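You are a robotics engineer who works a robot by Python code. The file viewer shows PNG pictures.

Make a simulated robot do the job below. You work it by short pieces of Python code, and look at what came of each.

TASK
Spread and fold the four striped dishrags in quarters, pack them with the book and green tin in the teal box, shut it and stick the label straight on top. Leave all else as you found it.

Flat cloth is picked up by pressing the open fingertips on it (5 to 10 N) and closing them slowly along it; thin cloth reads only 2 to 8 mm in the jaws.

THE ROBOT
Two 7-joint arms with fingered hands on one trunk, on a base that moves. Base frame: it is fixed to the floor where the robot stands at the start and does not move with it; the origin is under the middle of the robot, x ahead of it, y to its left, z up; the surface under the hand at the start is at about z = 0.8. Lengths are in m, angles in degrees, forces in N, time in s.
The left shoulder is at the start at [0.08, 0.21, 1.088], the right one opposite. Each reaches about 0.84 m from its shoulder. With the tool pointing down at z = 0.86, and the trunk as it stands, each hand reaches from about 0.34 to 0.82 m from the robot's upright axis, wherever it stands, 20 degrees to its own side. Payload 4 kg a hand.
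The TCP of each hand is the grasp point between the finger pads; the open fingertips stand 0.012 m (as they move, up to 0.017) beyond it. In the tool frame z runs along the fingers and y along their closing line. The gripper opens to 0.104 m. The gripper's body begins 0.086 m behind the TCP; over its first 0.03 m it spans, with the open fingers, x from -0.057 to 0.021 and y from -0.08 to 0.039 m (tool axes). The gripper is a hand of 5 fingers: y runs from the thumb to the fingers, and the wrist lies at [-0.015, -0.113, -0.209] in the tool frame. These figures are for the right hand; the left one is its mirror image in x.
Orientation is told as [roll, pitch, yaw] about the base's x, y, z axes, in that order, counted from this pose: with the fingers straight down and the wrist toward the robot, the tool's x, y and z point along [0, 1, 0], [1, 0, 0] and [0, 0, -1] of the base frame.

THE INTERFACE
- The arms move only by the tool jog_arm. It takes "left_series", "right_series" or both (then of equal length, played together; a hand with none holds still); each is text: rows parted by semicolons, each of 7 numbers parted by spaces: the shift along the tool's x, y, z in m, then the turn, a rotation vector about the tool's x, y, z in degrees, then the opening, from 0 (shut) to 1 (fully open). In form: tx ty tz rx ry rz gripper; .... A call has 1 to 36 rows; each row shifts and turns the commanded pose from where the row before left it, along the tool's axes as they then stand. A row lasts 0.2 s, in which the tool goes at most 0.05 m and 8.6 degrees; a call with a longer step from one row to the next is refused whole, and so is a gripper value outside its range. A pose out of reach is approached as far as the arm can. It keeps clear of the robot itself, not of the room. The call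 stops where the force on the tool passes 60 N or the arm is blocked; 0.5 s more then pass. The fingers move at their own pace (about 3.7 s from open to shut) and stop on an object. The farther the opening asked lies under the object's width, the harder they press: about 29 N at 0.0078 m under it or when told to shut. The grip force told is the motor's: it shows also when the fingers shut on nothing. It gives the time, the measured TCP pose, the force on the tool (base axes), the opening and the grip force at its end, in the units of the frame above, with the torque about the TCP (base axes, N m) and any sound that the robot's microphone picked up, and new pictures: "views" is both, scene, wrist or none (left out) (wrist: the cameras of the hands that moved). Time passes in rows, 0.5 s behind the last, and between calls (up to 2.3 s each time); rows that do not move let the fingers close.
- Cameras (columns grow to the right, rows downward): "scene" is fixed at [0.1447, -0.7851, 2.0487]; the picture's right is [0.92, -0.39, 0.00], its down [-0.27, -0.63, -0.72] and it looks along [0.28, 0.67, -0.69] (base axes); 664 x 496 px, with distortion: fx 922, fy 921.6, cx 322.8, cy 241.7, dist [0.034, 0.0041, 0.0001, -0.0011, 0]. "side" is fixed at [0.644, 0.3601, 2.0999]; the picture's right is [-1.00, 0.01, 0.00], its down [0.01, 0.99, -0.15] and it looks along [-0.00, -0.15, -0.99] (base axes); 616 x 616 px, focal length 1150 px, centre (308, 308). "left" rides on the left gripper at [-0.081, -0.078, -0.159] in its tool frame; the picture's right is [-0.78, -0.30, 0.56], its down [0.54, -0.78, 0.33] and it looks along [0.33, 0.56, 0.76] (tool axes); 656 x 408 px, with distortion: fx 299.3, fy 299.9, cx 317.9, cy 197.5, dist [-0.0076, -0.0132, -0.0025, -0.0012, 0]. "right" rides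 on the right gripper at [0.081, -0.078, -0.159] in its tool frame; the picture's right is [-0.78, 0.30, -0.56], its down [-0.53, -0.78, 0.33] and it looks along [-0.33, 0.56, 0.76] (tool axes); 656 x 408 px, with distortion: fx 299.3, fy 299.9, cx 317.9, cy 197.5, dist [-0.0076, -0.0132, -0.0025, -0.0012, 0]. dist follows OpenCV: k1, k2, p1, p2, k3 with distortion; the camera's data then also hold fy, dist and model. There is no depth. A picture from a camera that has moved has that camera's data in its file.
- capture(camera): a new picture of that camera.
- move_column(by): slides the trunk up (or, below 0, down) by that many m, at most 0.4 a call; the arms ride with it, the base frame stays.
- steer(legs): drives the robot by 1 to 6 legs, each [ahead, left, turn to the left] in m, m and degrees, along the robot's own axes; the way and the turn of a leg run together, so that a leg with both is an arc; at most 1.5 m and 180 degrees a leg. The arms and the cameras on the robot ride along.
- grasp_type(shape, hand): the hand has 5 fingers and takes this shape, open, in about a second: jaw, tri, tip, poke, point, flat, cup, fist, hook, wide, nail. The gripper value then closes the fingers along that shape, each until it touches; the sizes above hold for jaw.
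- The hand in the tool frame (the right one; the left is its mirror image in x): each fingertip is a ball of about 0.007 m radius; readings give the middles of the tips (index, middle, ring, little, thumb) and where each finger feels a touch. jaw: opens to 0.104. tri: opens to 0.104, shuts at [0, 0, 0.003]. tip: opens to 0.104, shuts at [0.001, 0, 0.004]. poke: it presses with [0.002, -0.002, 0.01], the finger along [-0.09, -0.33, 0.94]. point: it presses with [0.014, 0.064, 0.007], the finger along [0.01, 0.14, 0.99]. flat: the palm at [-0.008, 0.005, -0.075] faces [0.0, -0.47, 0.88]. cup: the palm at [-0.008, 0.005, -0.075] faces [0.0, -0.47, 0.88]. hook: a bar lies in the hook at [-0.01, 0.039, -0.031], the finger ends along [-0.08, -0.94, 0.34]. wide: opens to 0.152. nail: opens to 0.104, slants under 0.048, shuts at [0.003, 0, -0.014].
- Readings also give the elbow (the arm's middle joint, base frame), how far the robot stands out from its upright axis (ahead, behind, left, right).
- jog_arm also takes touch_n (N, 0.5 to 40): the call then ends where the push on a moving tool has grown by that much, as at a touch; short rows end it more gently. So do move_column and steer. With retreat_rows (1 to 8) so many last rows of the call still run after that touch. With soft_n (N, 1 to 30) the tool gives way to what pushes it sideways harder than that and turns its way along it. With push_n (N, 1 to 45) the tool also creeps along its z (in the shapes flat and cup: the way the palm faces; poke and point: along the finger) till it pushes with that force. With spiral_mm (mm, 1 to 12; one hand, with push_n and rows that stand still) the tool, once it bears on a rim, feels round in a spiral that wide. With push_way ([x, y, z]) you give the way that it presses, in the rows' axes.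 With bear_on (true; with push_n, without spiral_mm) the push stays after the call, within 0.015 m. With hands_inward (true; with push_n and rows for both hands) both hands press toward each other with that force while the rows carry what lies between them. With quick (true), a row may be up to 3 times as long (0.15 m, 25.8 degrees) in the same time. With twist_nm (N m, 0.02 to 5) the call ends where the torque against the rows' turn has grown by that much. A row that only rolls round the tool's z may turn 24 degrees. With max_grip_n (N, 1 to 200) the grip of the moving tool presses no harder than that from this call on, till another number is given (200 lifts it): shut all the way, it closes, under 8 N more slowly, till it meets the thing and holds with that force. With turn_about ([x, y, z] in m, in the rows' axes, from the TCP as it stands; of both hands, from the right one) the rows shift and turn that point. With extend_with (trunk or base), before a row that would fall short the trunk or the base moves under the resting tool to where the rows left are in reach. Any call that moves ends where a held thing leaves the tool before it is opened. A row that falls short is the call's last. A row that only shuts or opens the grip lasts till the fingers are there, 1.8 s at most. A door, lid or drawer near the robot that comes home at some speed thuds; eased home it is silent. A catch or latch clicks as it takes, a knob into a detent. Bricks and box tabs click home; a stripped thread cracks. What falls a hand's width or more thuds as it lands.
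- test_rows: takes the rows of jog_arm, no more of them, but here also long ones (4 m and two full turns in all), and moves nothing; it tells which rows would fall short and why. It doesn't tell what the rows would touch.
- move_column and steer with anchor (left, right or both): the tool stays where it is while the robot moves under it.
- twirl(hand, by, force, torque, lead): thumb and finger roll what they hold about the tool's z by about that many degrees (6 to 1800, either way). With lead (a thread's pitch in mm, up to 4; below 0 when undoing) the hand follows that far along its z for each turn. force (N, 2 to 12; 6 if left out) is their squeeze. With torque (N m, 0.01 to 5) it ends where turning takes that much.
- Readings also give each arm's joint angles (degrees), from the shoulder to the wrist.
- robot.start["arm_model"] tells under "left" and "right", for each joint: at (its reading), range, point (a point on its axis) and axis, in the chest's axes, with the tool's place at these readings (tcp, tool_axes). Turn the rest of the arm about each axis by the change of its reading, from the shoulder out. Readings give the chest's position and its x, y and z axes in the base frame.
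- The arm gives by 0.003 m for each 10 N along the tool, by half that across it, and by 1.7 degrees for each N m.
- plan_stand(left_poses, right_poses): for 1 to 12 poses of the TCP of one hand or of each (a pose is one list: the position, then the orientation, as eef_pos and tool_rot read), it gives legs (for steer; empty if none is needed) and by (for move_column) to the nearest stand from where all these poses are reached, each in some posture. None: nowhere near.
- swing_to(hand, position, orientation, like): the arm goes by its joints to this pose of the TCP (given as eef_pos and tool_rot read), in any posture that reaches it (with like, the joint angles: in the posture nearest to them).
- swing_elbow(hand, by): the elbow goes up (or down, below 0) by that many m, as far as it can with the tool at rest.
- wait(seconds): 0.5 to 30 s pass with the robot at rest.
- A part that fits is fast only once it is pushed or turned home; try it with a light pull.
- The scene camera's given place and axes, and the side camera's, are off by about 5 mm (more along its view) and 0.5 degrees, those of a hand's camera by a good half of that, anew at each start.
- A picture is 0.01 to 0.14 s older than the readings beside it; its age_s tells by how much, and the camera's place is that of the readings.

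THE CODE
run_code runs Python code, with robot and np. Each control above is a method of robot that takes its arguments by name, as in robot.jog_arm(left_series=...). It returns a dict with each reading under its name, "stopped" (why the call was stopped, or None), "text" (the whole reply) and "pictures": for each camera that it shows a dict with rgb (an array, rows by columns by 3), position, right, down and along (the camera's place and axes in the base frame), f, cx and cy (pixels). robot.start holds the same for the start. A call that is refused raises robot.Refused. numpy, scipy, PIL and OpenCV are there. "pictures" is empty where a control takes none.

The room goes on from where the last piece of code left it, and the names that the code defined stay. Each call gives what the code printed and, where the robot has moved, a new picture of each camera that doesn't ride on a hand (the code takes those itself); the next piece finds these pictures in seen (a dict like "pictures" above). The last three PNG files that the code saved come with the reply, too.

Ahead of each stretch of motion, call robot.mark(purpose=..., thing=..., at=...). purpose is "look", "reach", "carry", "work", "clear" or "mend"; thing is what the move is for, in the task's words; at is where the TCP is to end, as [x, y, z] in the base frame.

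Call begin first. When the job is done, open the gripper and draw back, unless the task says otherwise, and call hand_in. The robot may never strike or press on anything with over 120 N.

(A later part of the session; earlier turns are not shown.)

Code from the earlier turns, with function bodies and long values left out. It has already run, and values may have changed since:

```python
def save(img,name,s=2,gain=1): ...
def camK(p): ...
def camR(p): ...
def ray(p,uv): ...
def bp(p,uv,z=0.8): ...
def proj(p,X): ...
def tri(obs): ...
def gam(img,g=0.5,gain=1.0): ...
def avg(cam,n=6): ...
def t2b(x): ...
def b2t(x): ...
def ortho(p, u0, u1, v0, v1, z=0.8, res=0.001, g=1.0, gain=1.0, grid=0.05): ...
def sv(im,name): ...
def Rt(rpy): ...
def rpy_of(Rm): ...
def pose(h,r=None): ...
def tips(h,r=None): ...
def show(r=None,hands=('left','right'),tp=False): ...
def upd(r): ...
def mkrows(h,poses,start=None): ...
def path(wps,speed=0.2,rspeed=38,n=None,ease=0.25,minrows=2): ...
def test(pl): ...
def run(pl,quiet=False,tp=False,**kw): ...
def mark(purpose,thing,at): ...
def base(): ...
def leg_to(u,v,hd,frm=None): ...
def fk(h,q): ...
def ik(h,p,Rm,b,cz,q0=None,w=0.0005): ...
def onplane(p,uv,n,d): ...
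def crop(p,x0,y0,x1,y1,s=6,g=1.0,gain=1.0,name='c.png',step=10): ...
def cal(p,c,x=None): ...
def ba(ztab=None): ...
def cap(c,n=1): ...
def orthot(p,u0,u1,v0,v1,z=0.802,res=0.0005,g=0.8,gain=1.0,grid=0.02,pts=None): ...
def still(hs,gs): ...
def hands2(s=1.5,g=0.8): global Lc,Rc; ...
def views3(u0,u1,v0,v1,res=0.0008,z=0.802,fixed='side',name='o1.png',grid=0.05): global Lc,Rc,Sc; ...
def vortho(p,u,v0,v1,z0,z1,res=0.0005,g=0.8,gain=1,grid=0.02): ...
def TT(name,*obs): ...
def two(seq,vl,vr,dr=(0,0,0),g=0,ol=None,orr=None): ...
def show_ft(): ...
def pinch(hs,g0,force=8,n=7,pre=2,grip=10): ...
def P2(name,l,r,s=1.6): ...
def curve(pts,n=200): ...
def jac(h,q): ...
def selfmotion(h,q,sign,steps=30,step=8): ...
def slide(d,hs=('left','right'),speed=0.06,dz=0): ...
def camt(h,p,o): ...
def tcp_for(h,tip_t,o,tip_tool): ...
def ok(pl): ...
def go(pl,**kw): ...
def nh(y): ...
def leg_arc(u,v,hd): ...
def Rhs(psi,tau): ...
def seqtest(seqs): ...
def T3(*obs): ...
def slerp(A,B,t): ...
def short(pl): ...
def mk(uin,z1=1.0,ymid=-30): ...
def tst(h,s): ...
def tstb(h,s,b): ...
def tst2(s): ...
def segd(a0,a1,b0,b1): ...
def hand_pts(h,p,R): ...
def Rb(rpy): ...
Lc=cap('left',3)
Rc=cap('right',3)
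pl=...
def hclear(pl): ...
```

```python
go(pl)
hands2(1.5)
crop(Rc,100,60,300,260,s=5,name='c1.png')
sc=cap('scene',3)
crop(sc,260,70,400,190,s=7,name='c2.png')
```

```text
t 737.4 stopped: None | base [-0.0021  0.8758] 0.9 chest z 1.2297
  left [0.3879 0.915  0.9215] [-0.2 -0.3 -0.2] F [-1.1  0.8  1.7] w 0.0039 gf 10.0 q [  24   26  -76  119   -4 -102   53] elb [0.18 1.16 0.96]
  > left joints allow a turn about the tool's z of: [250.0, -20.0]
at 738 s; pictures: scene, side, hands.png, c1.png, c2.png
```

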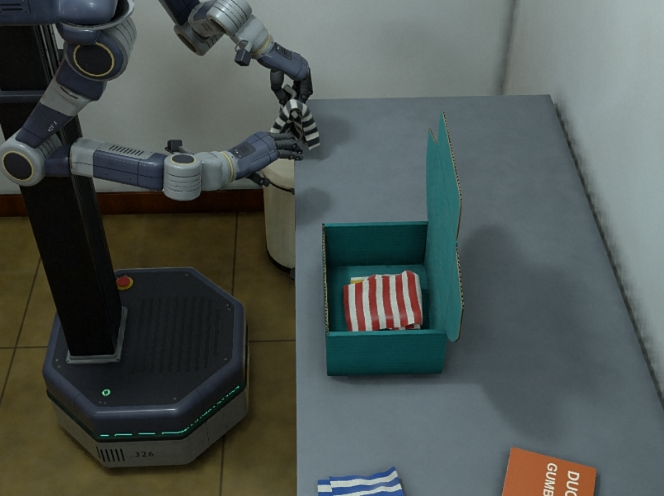

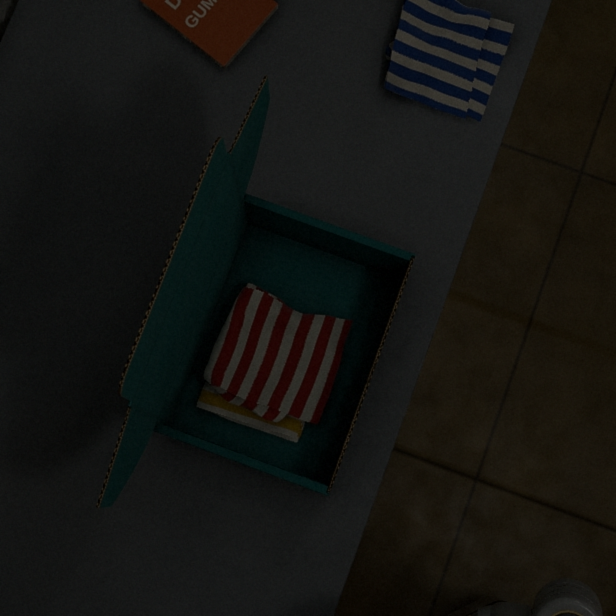

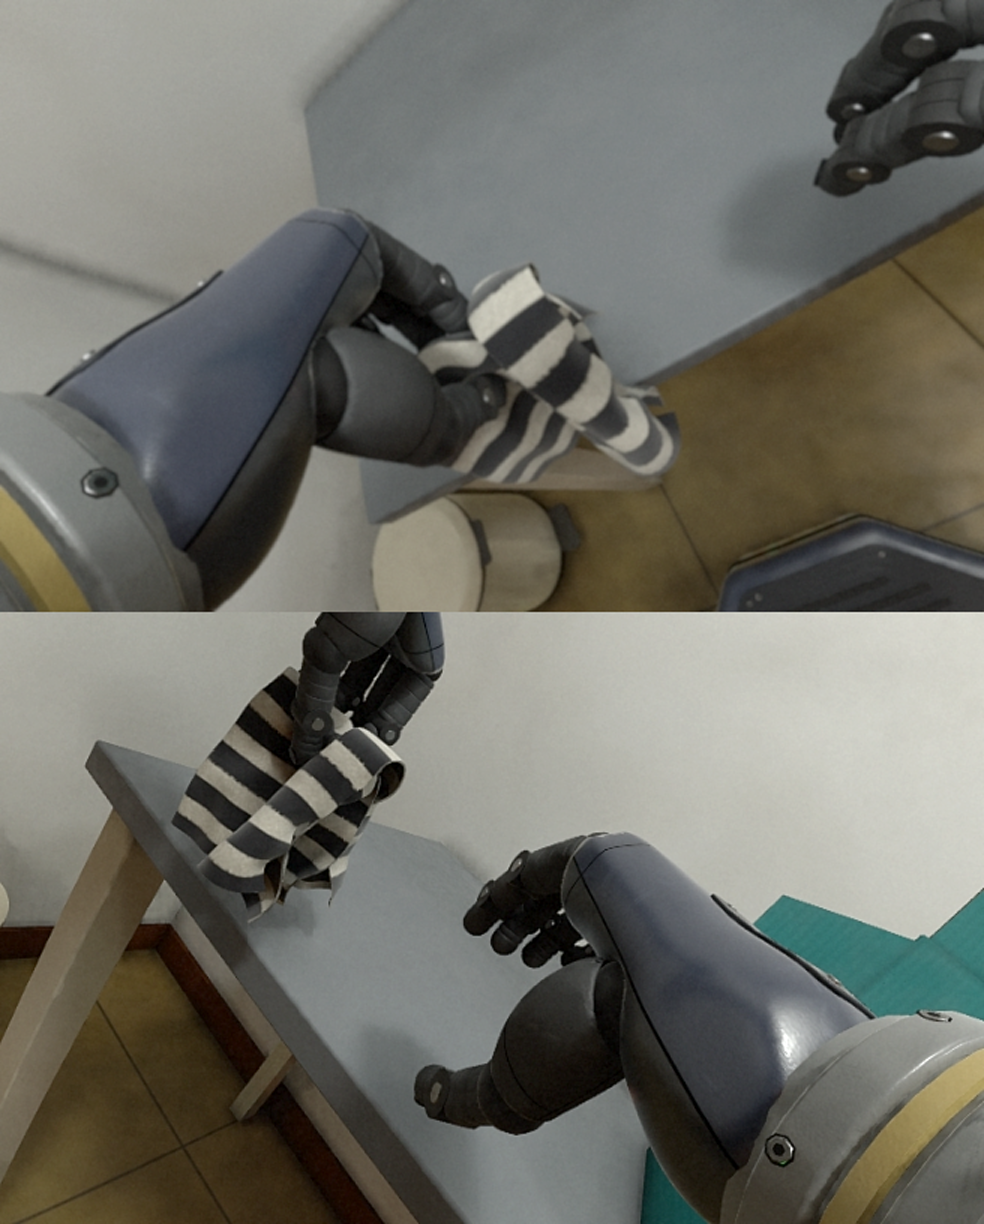

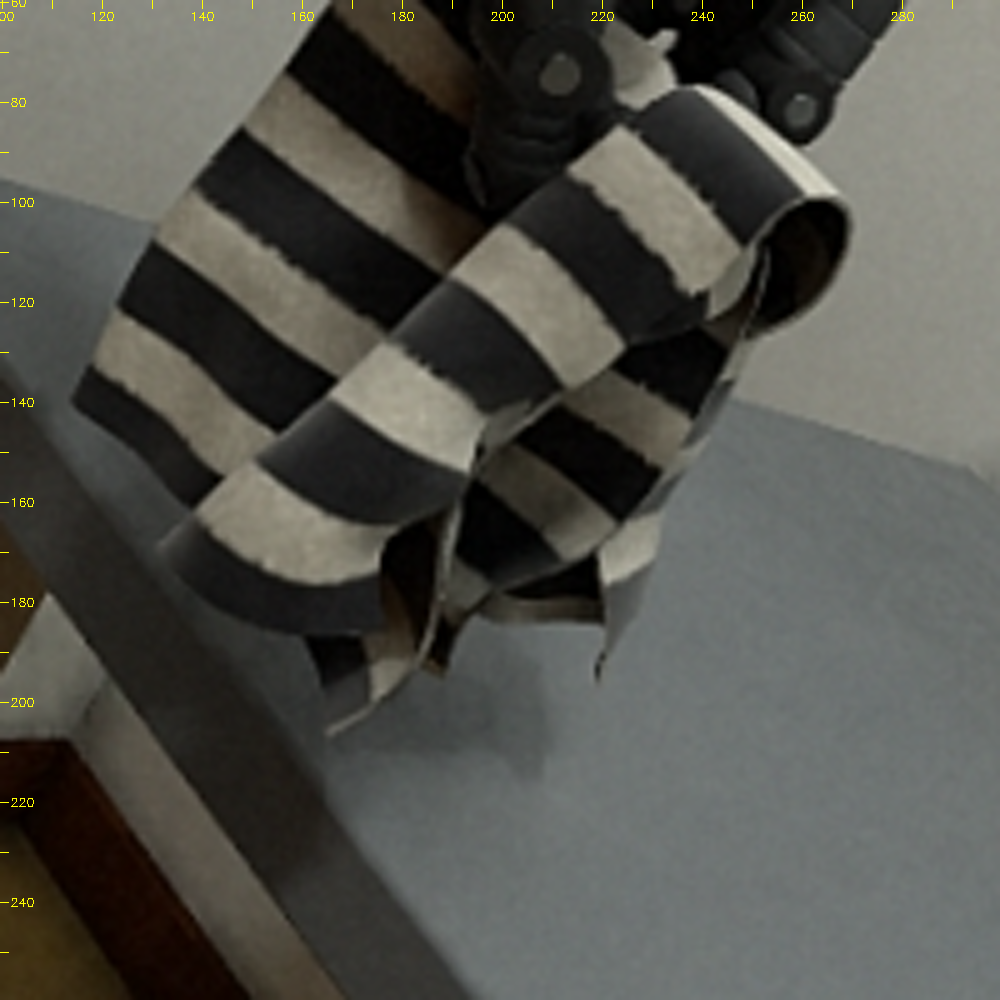

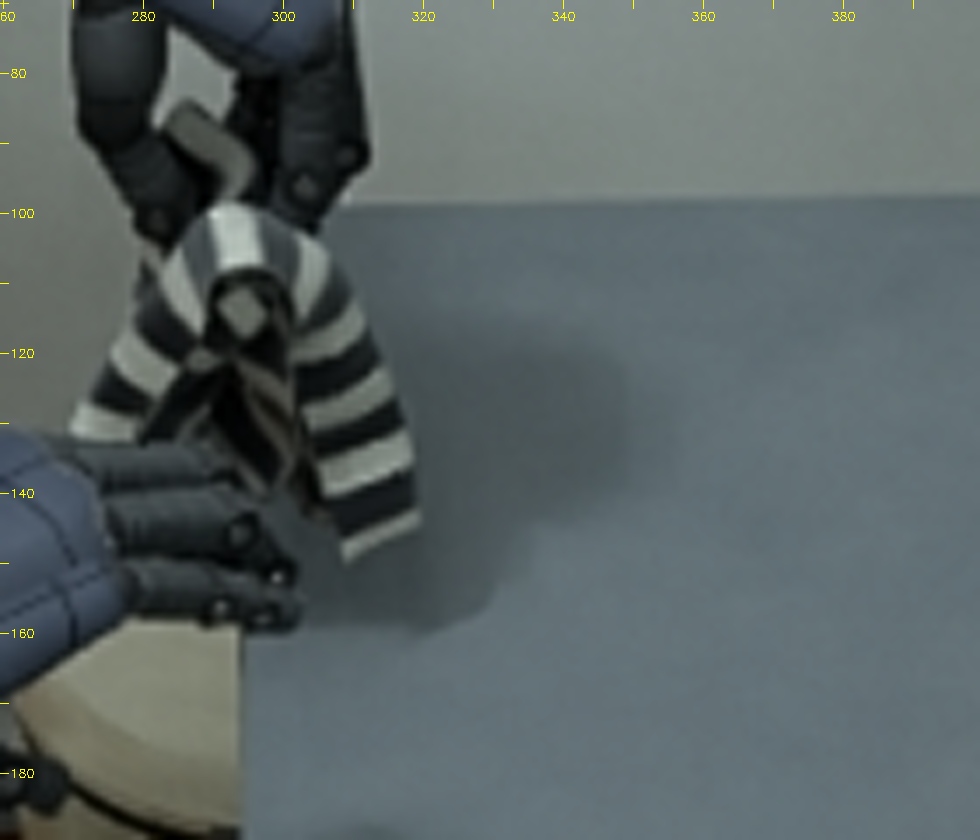

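```python
crop(Lc,280,160,480,340,s=5,name='c2.png')
TT('far',(Rc,(219,195)),(Lc,(396,208)))
TT('near in',(Rc,(165,206)),(Lc,(441,270)))
TT('far sc',(Rc,(219,195)),(sc,(309,149)))
```

```text
far [0.4263 0.874  0.8347] [[-1.0, -0.4], [0.4, -1.1]]
near in [0.3637 0.8688 0.8252] [[-0.5, -0.2], [0.2, -0.5]]
far sc [0.4231 0.8716 0.8384] [[0.1, -1.5], [-0.0, 0.7]]
at 738 s; pictures: c2.png
```

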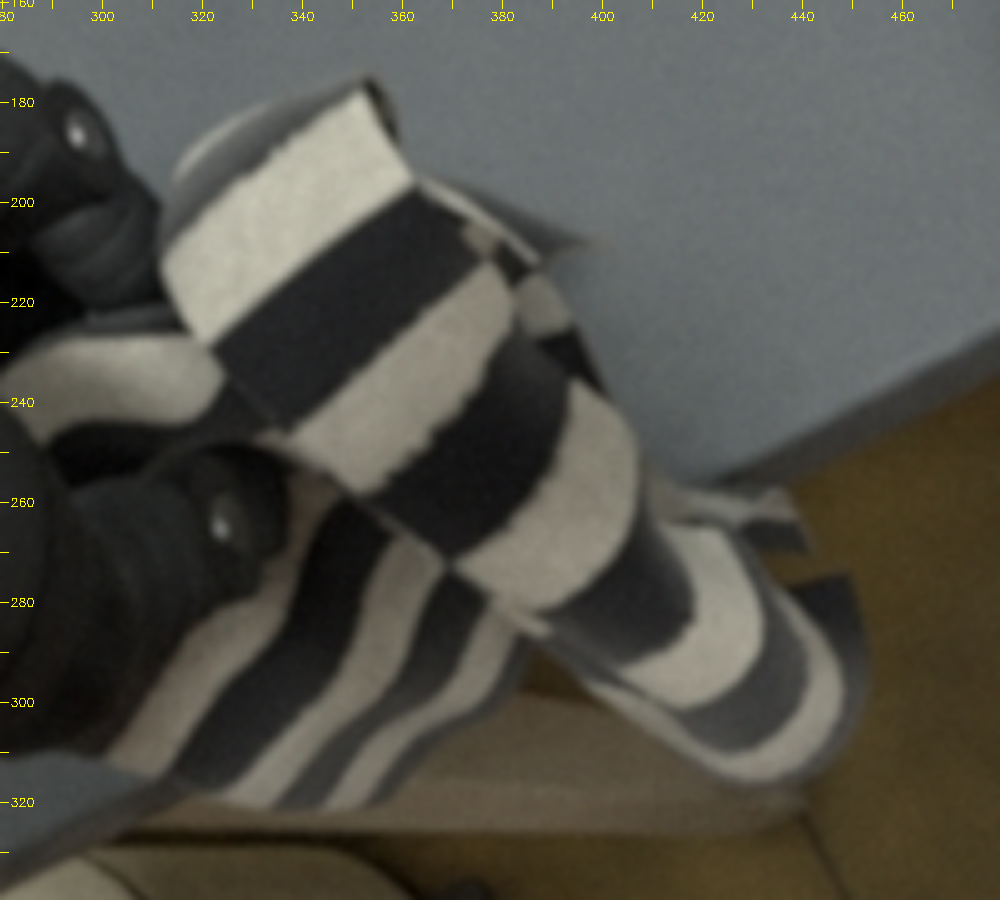

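```python
for uv in [(188,194),(165,206),(219,195),(220,184),(198,181),(114,140),(132,170),(163,187)]:
    print(uv,[np.round(b2t(bp(Rc,uv,z)),3) for z in (0.82,0.83)])
crop(Rc,140,140,250,220,s=9,g=0.6,name='c1.png')
```

```text
(188, 194) [array([0.408, 0.891, 0.82 ]), array([0.393, 0.879, 0.83 ])]
(165, 206) [array([0.37 , 0.874, 0.82 ]), array([0.358, 0.864, 0.83 ])]
(219, 195) [array([0.453, 0.89 , 0.82 ]), array([0.436, 0.879, 0.83 ])]
(220, 184) [array([0.472, 0.911, 0.82 ]), array([0.453, 0.898, 0.83 ])]
(198, 181) [array([0.438, 0.913, 0.82 ]), array([0.422, 0.901, 0.83 ])]
(114, 140) [array([0.37 , 0.968, 0.82 ]), array([0.358, 0.952, 0.83 ])]
(132, 170) [array([0.365, 0.922, 0.82 ]), array([0.353, 0.909, 0.83 ])]
(163, 187) [array([0.384, 0.9  , 0.82 ]), array([0.371, 0.888, 0.83 ])]
at 738 s; pictures: c1.png
```

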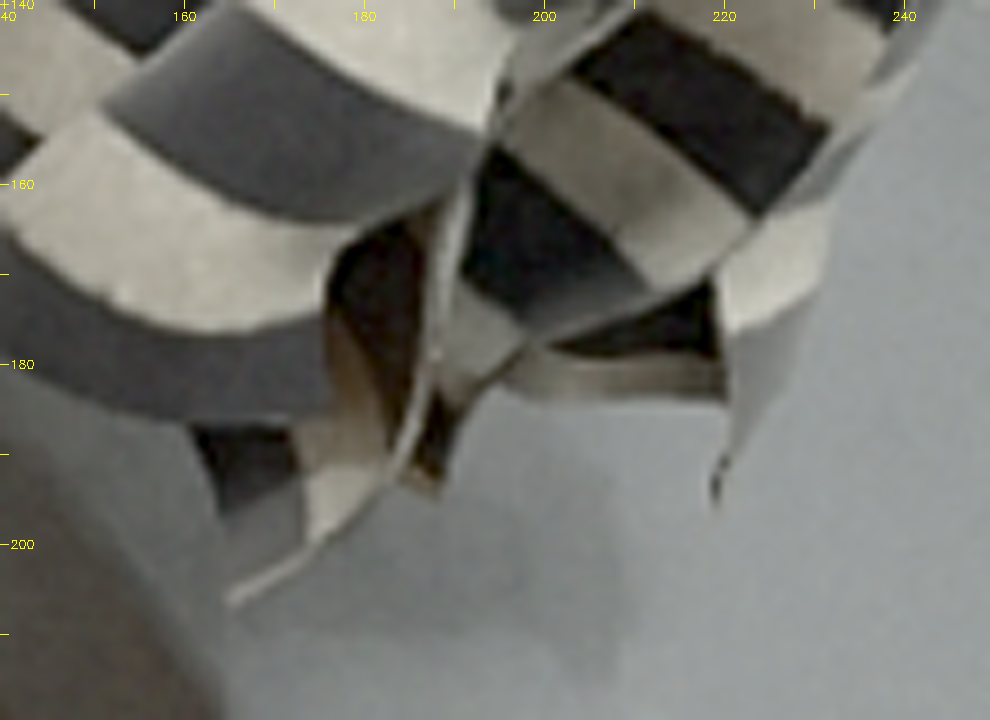

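```python
mark('mend','black dishrag',(0.385,0.915,0.828))
pl=path({'left':[((0.386,0.915,0.888),(0,0,0),None),((0.366,0.915,0.855),(0,0,0),None),((0.368,0.915,0.834),(0,0,0),None),((0.385,0.915,0.828),(0,0,0),None)]},speed=0.05)
print(ok(pl),hclear(pl))
if ok(pl):
    go(pl)
hands2(1.5)
crop(Rc,140,110,340,290,s=5,name='c1.png')
```

```text
True [0.17, 0.17, 0.17, 0.17, 0.16, 0.16, 0.16, 0.16, 0.16, 0.15, 0.15, 0.15, 0.14, 0.14, 0.14]
t 741.3 stopped: None | base [-0.0021  0.8758] 0.9 chest z 1.2298
  left [0.3851 0.915  0.8278] [-0.1  0.   0.3] F [-1.9  1.9 -1.3] w 0.0039 gf 10.0 q [  50   16 -101  108  -14  -83   54] elb [0.11 1.17 0.94]
  > left joints allow a turn about the tool's z of: [240.0, -50.0]
at 741 s; pictures: scene, side, hands.png, c1.png
```

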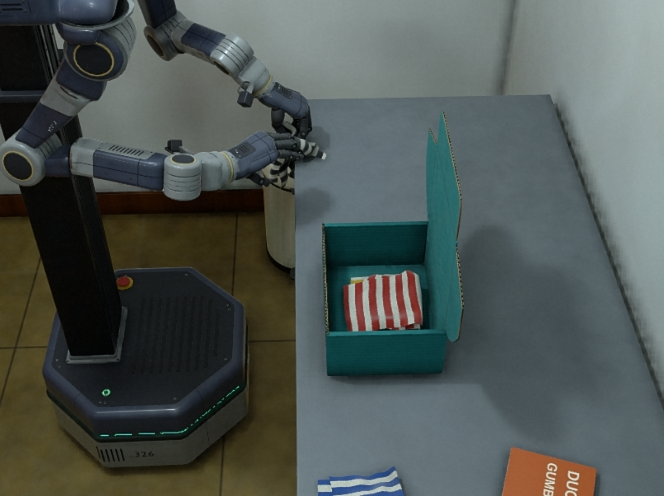

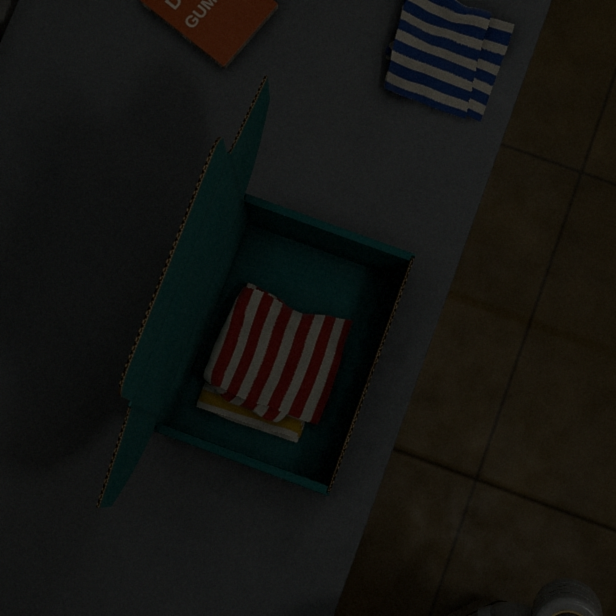

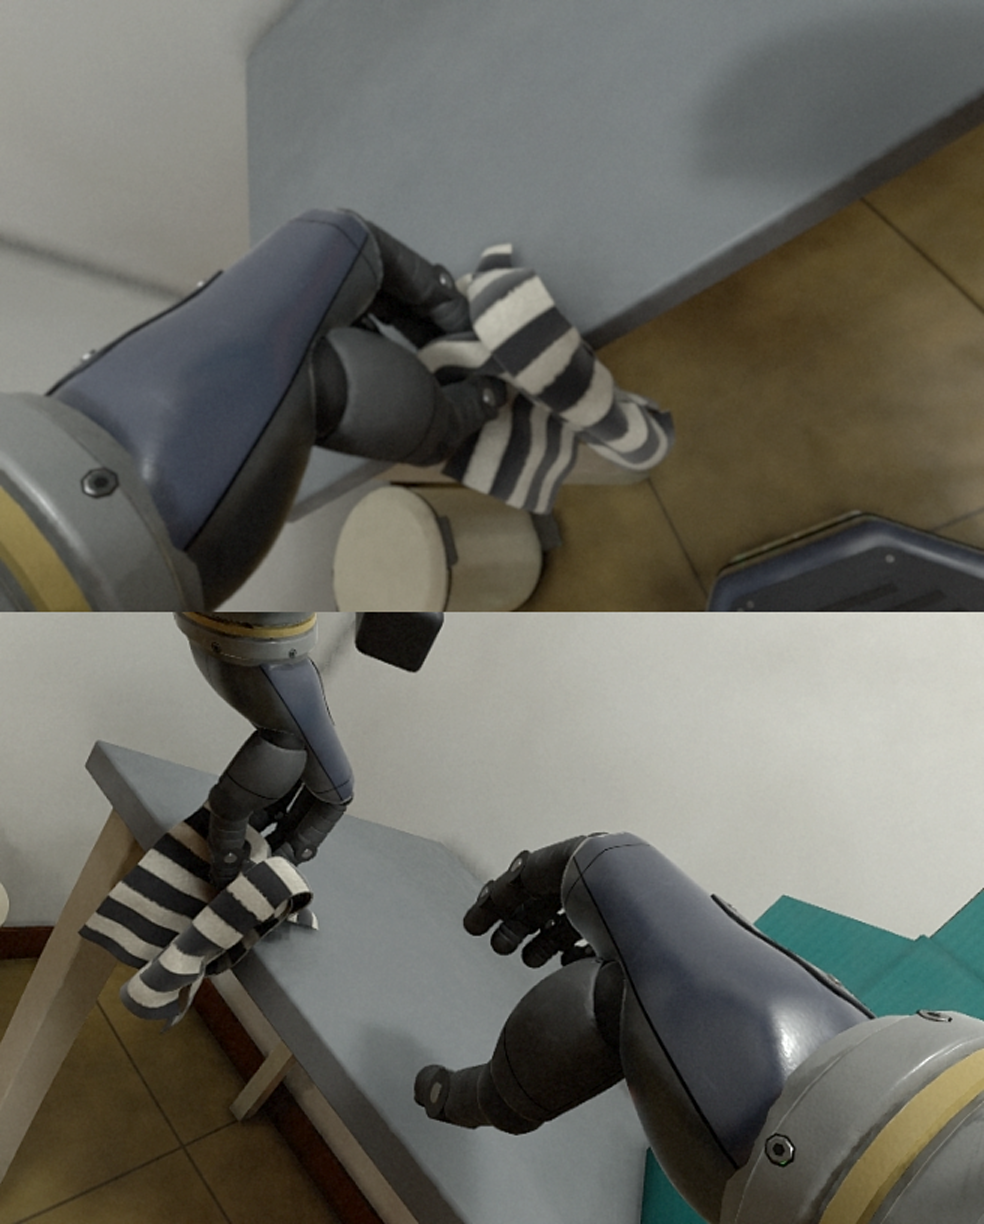

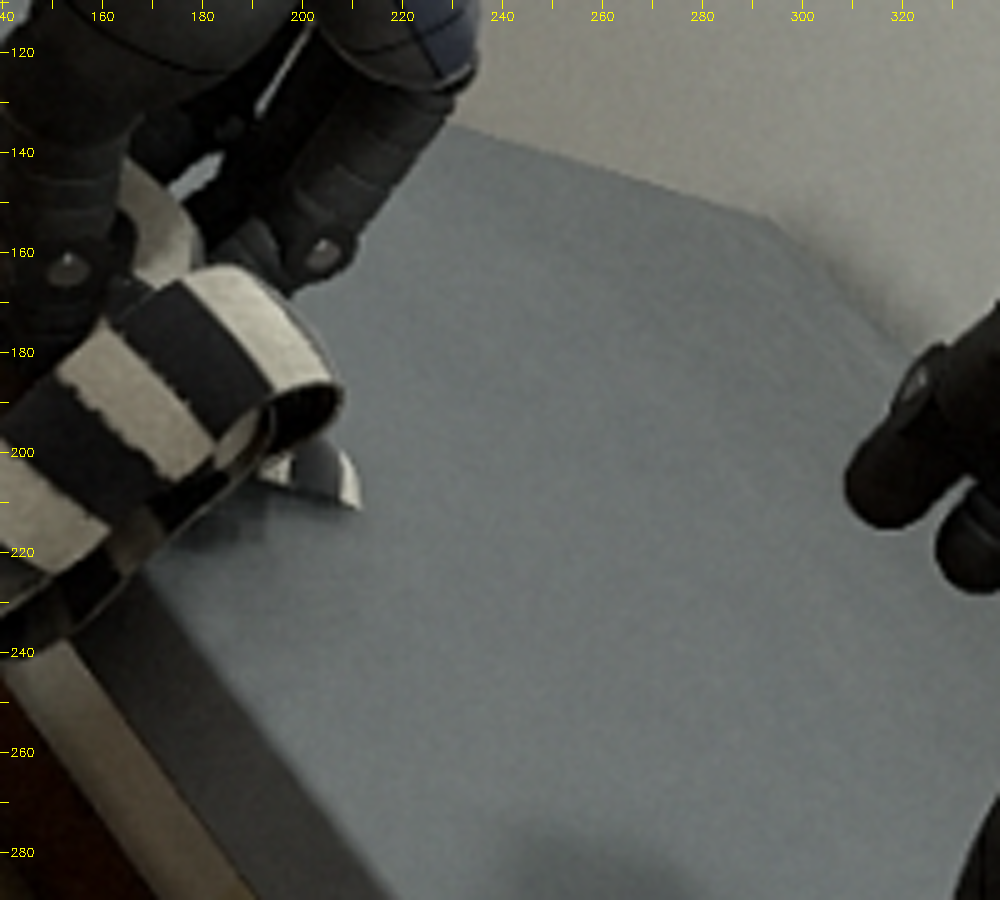

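```python
crop(Rc,40,130,220,290,s=6,g=0.6,name='c1.png')
crop(Lc,280,150,480,350,s=5,g=0.7,name='c2.png')
sc=cap('scene',3)
crop(sc,250,100,350,200,s=9,g=0.7,name='c3.png')
```

```text
at 741 s; pictures: c1.png, c2.png, c3.png
```

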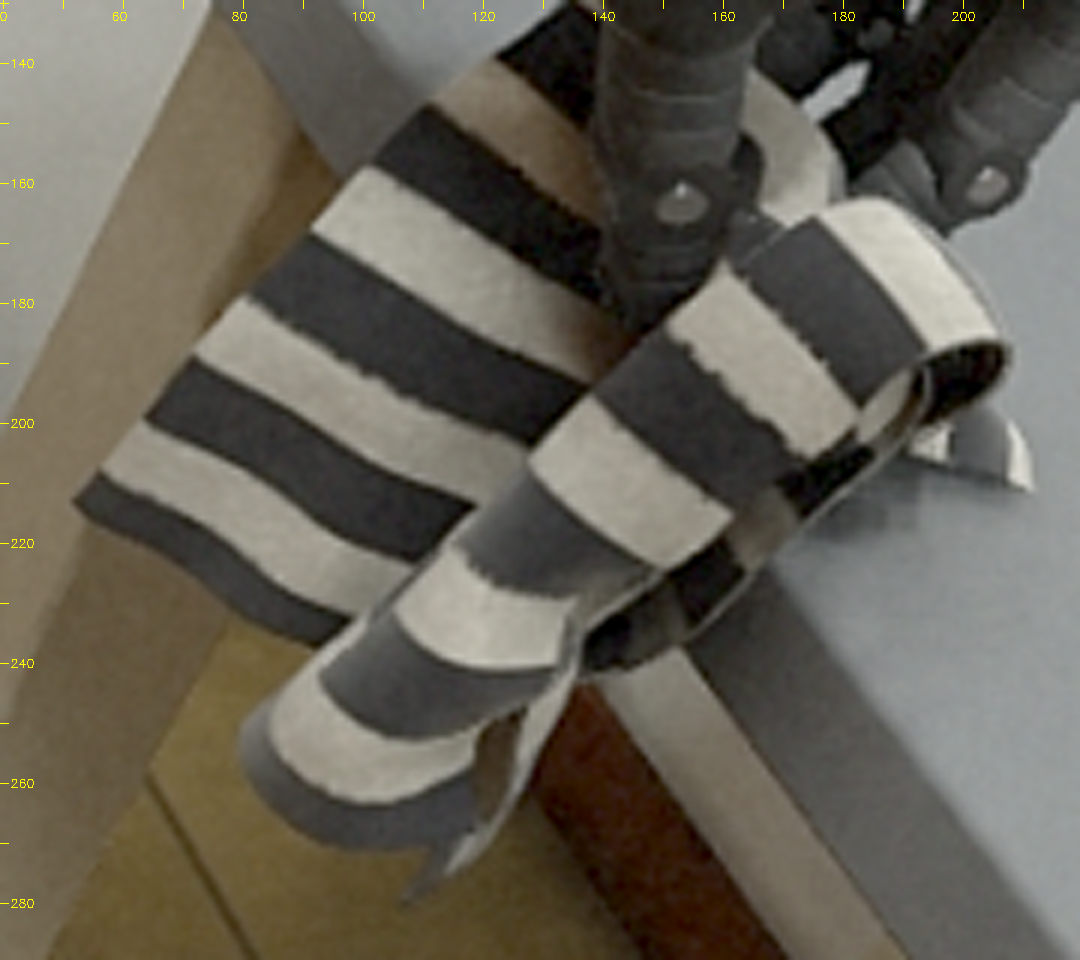

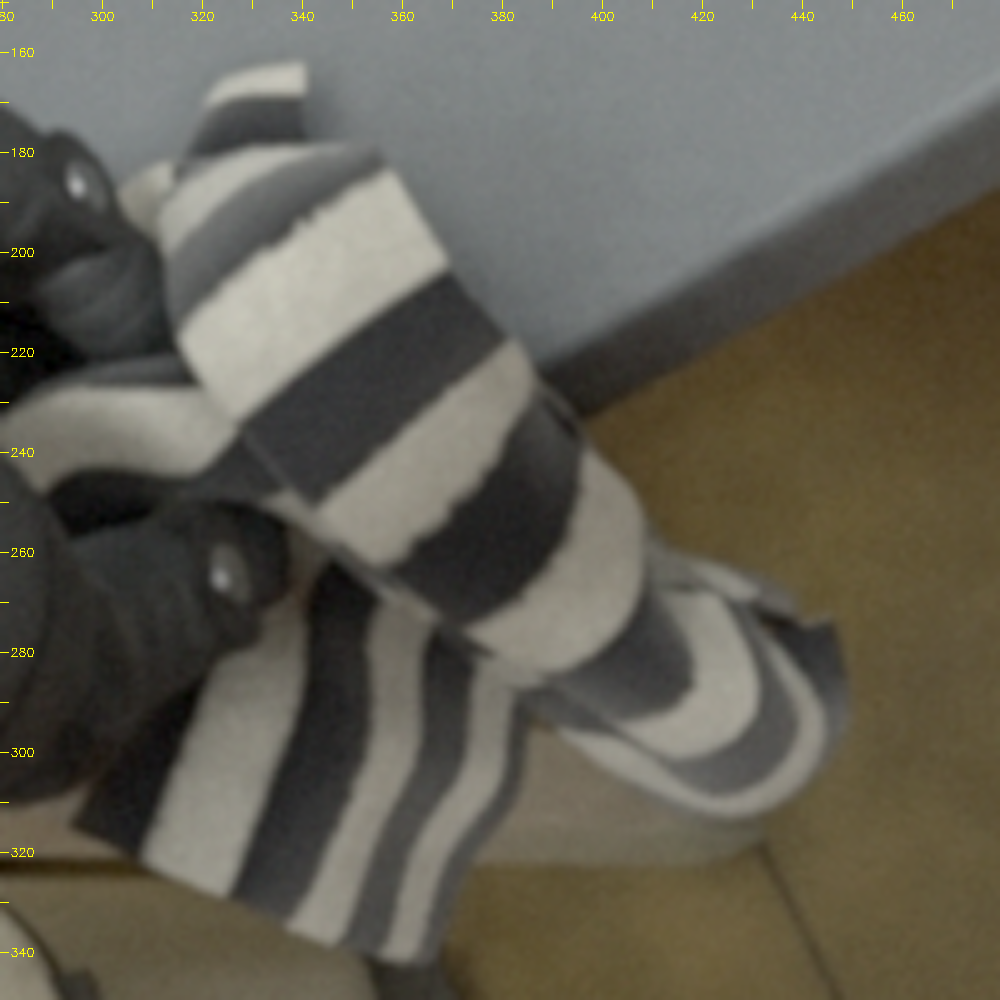

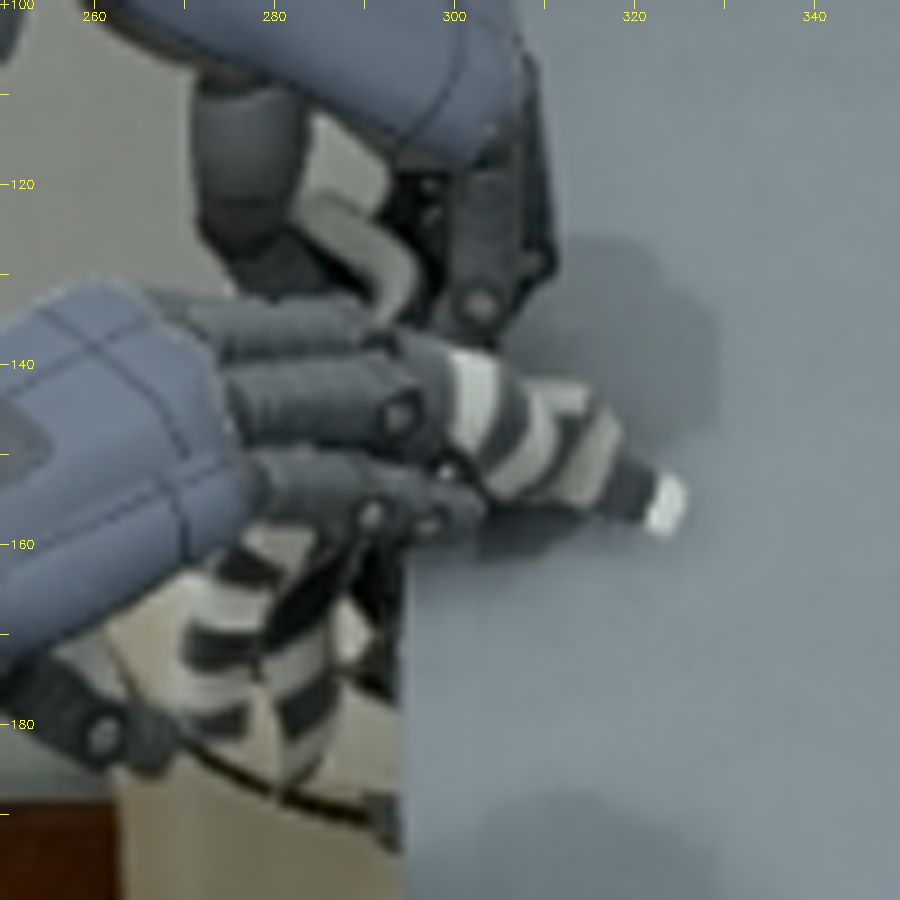

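```python
mark('work','black dishrag',(0.452,0.915,0.824))
pl=path({'left':[((0.42,0.915,0.828),(0,2,0),None),((0.452,0.915,0.824),(0,6,0),None)]},speed=0.05)
print(ok(pl),hclear(pl))
if ok(pl):
    go(pl)
hands2(1.5)
crop(Rc,100,130,280,290,s=6,g=0.6,name='c1.png')
crop(Lc,280,150,480,380,s=4,g=0.7,name='c2.png')
```

```text
True [0.13, 0.13, 0.13, 0.13, 0.13, 0.13, 0.13, 0.13, 0.13]
t 743.5 stopped: None | base [-0.0021  0.8758] 0.9 chest z 1.2298
  left [0.4514 0.9149 0.8246] [ 0.4  6.  -0.1] F [-1.9  1.2  0.8] w 0.0039 gf 9.8 q [ 24  28 -73  95   3 -83  51] elb [0.19 1.16 0.96]
  > left joints allow a turn about the tool's z of: [200.0, -60.0]
at 744 s; pictures: scene, side, hands.png, c1.png, c2.png
```

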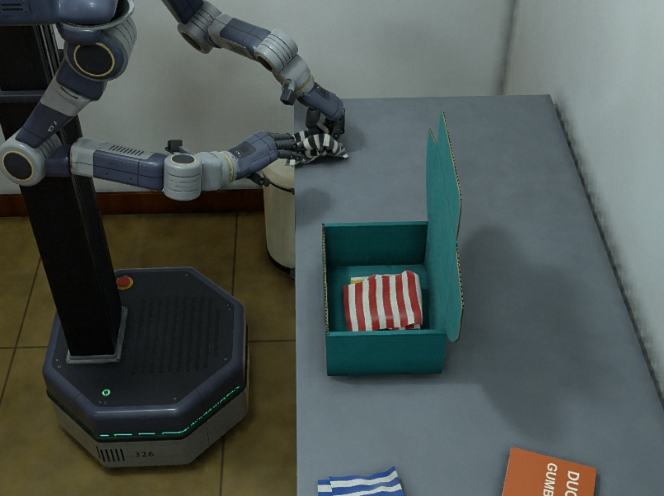

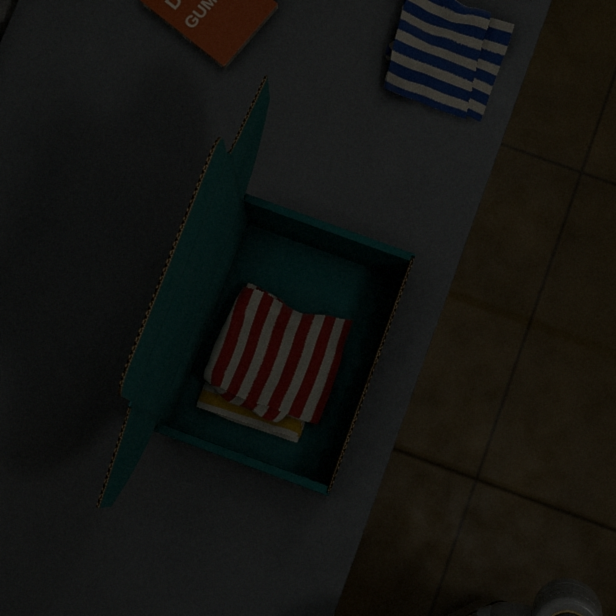

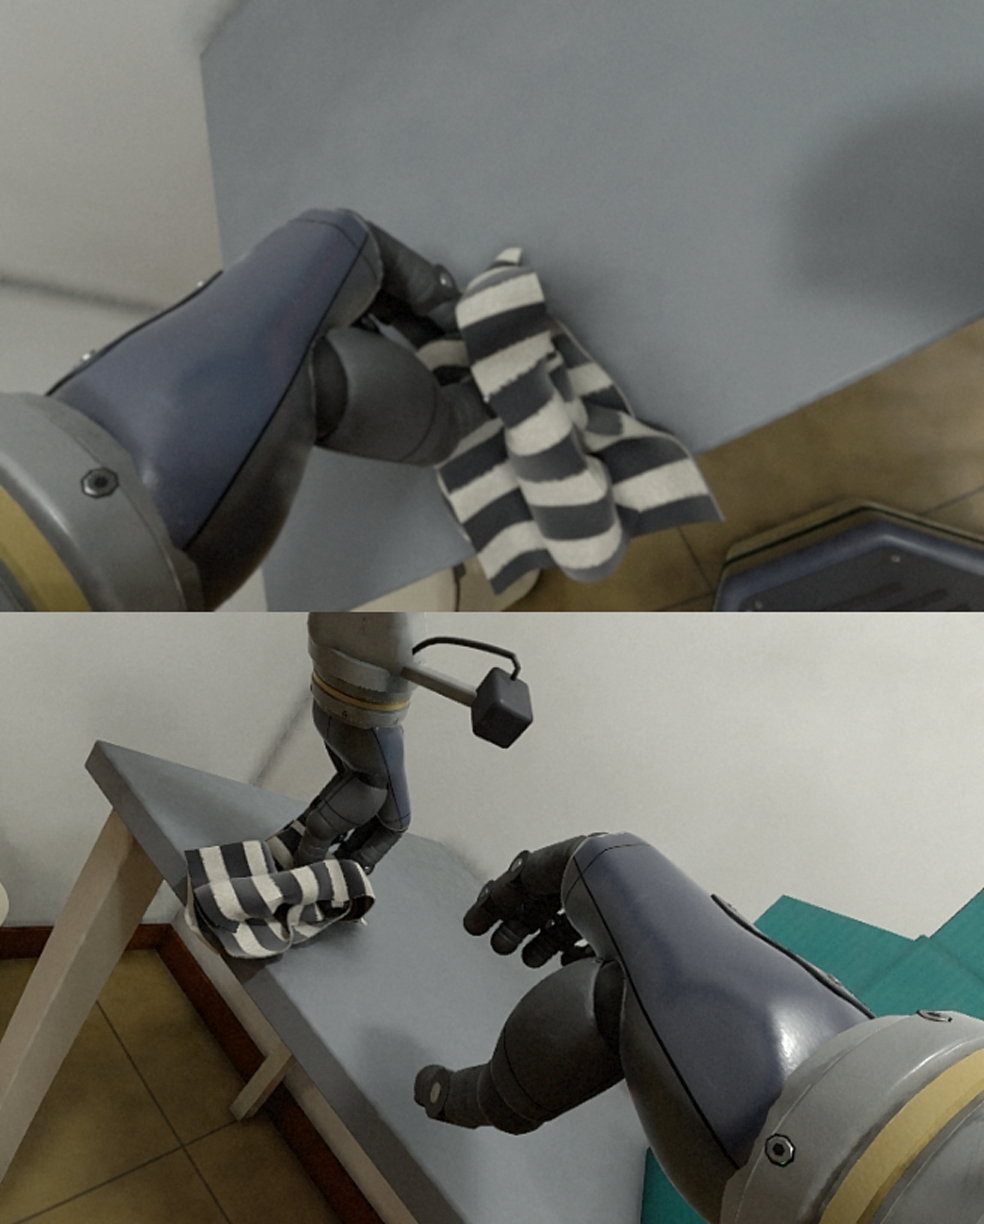

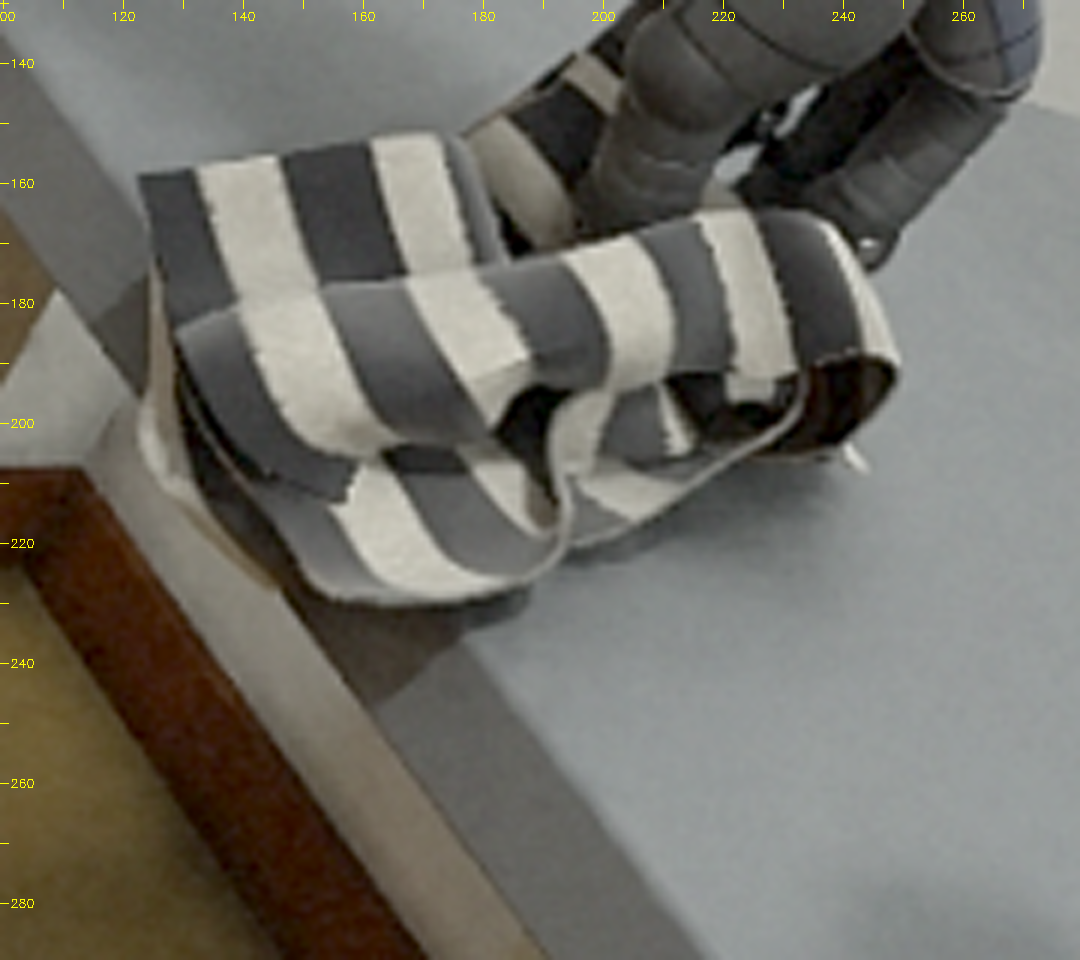

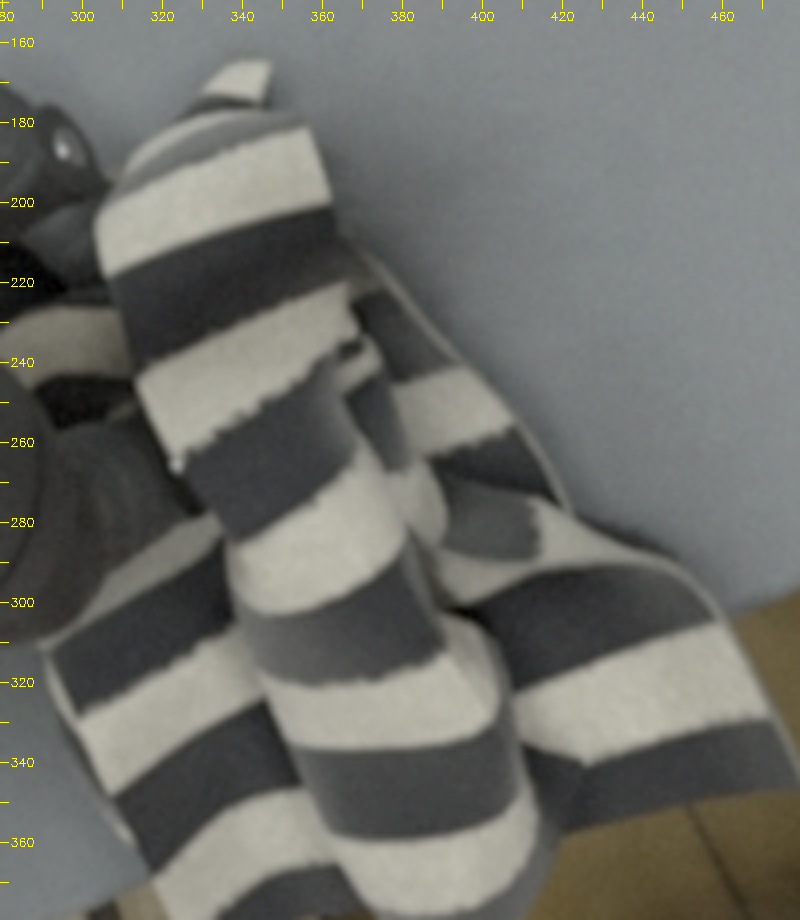

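```python
mark('clear','black dishrag',(0.49,0.96,0.92))
pl=path({'left':[((0.472,0.915,0.824),(0,4,0),0.0)]},speed=0.05)
go(pl,quiet=True)
pl=path({'left':[((0.480,0.915,0.826),(0,2,0),0.36)]},n=7)
go(pl,quiet=True)
pl=path({'left':[((0.484,0.922,0.875),(0,0,0),0.45),((0.48,0.96,0.92),(0,0,0),0.45)]},speed=0.10)
go(pl)
hands2(1.5)
views3(0.33,0.60,0.80,1.05,res=0.0006)
crop(Rc,100,130,300,290,s=5,g=0.6,name='c1.png')
```

```text
t 748.3 stopped: None | base [-0.0021  0.8758] 0.9 chest z 1.2303
  left [0.4795 0.96   0.9199] [ 0.  -0.1  0.2] F [-2.1  1.4 -0.6] w 0.0465 gf 0.0 q [ 28  35 -67 106   8 -91  45] elb [0.21 1.19 0.98]
  > left joints allow a turn about the tool's z of: [220.0, -40.0]
at 748 s; pictures: scene, side, hands.png, o1.png, c1.png
```

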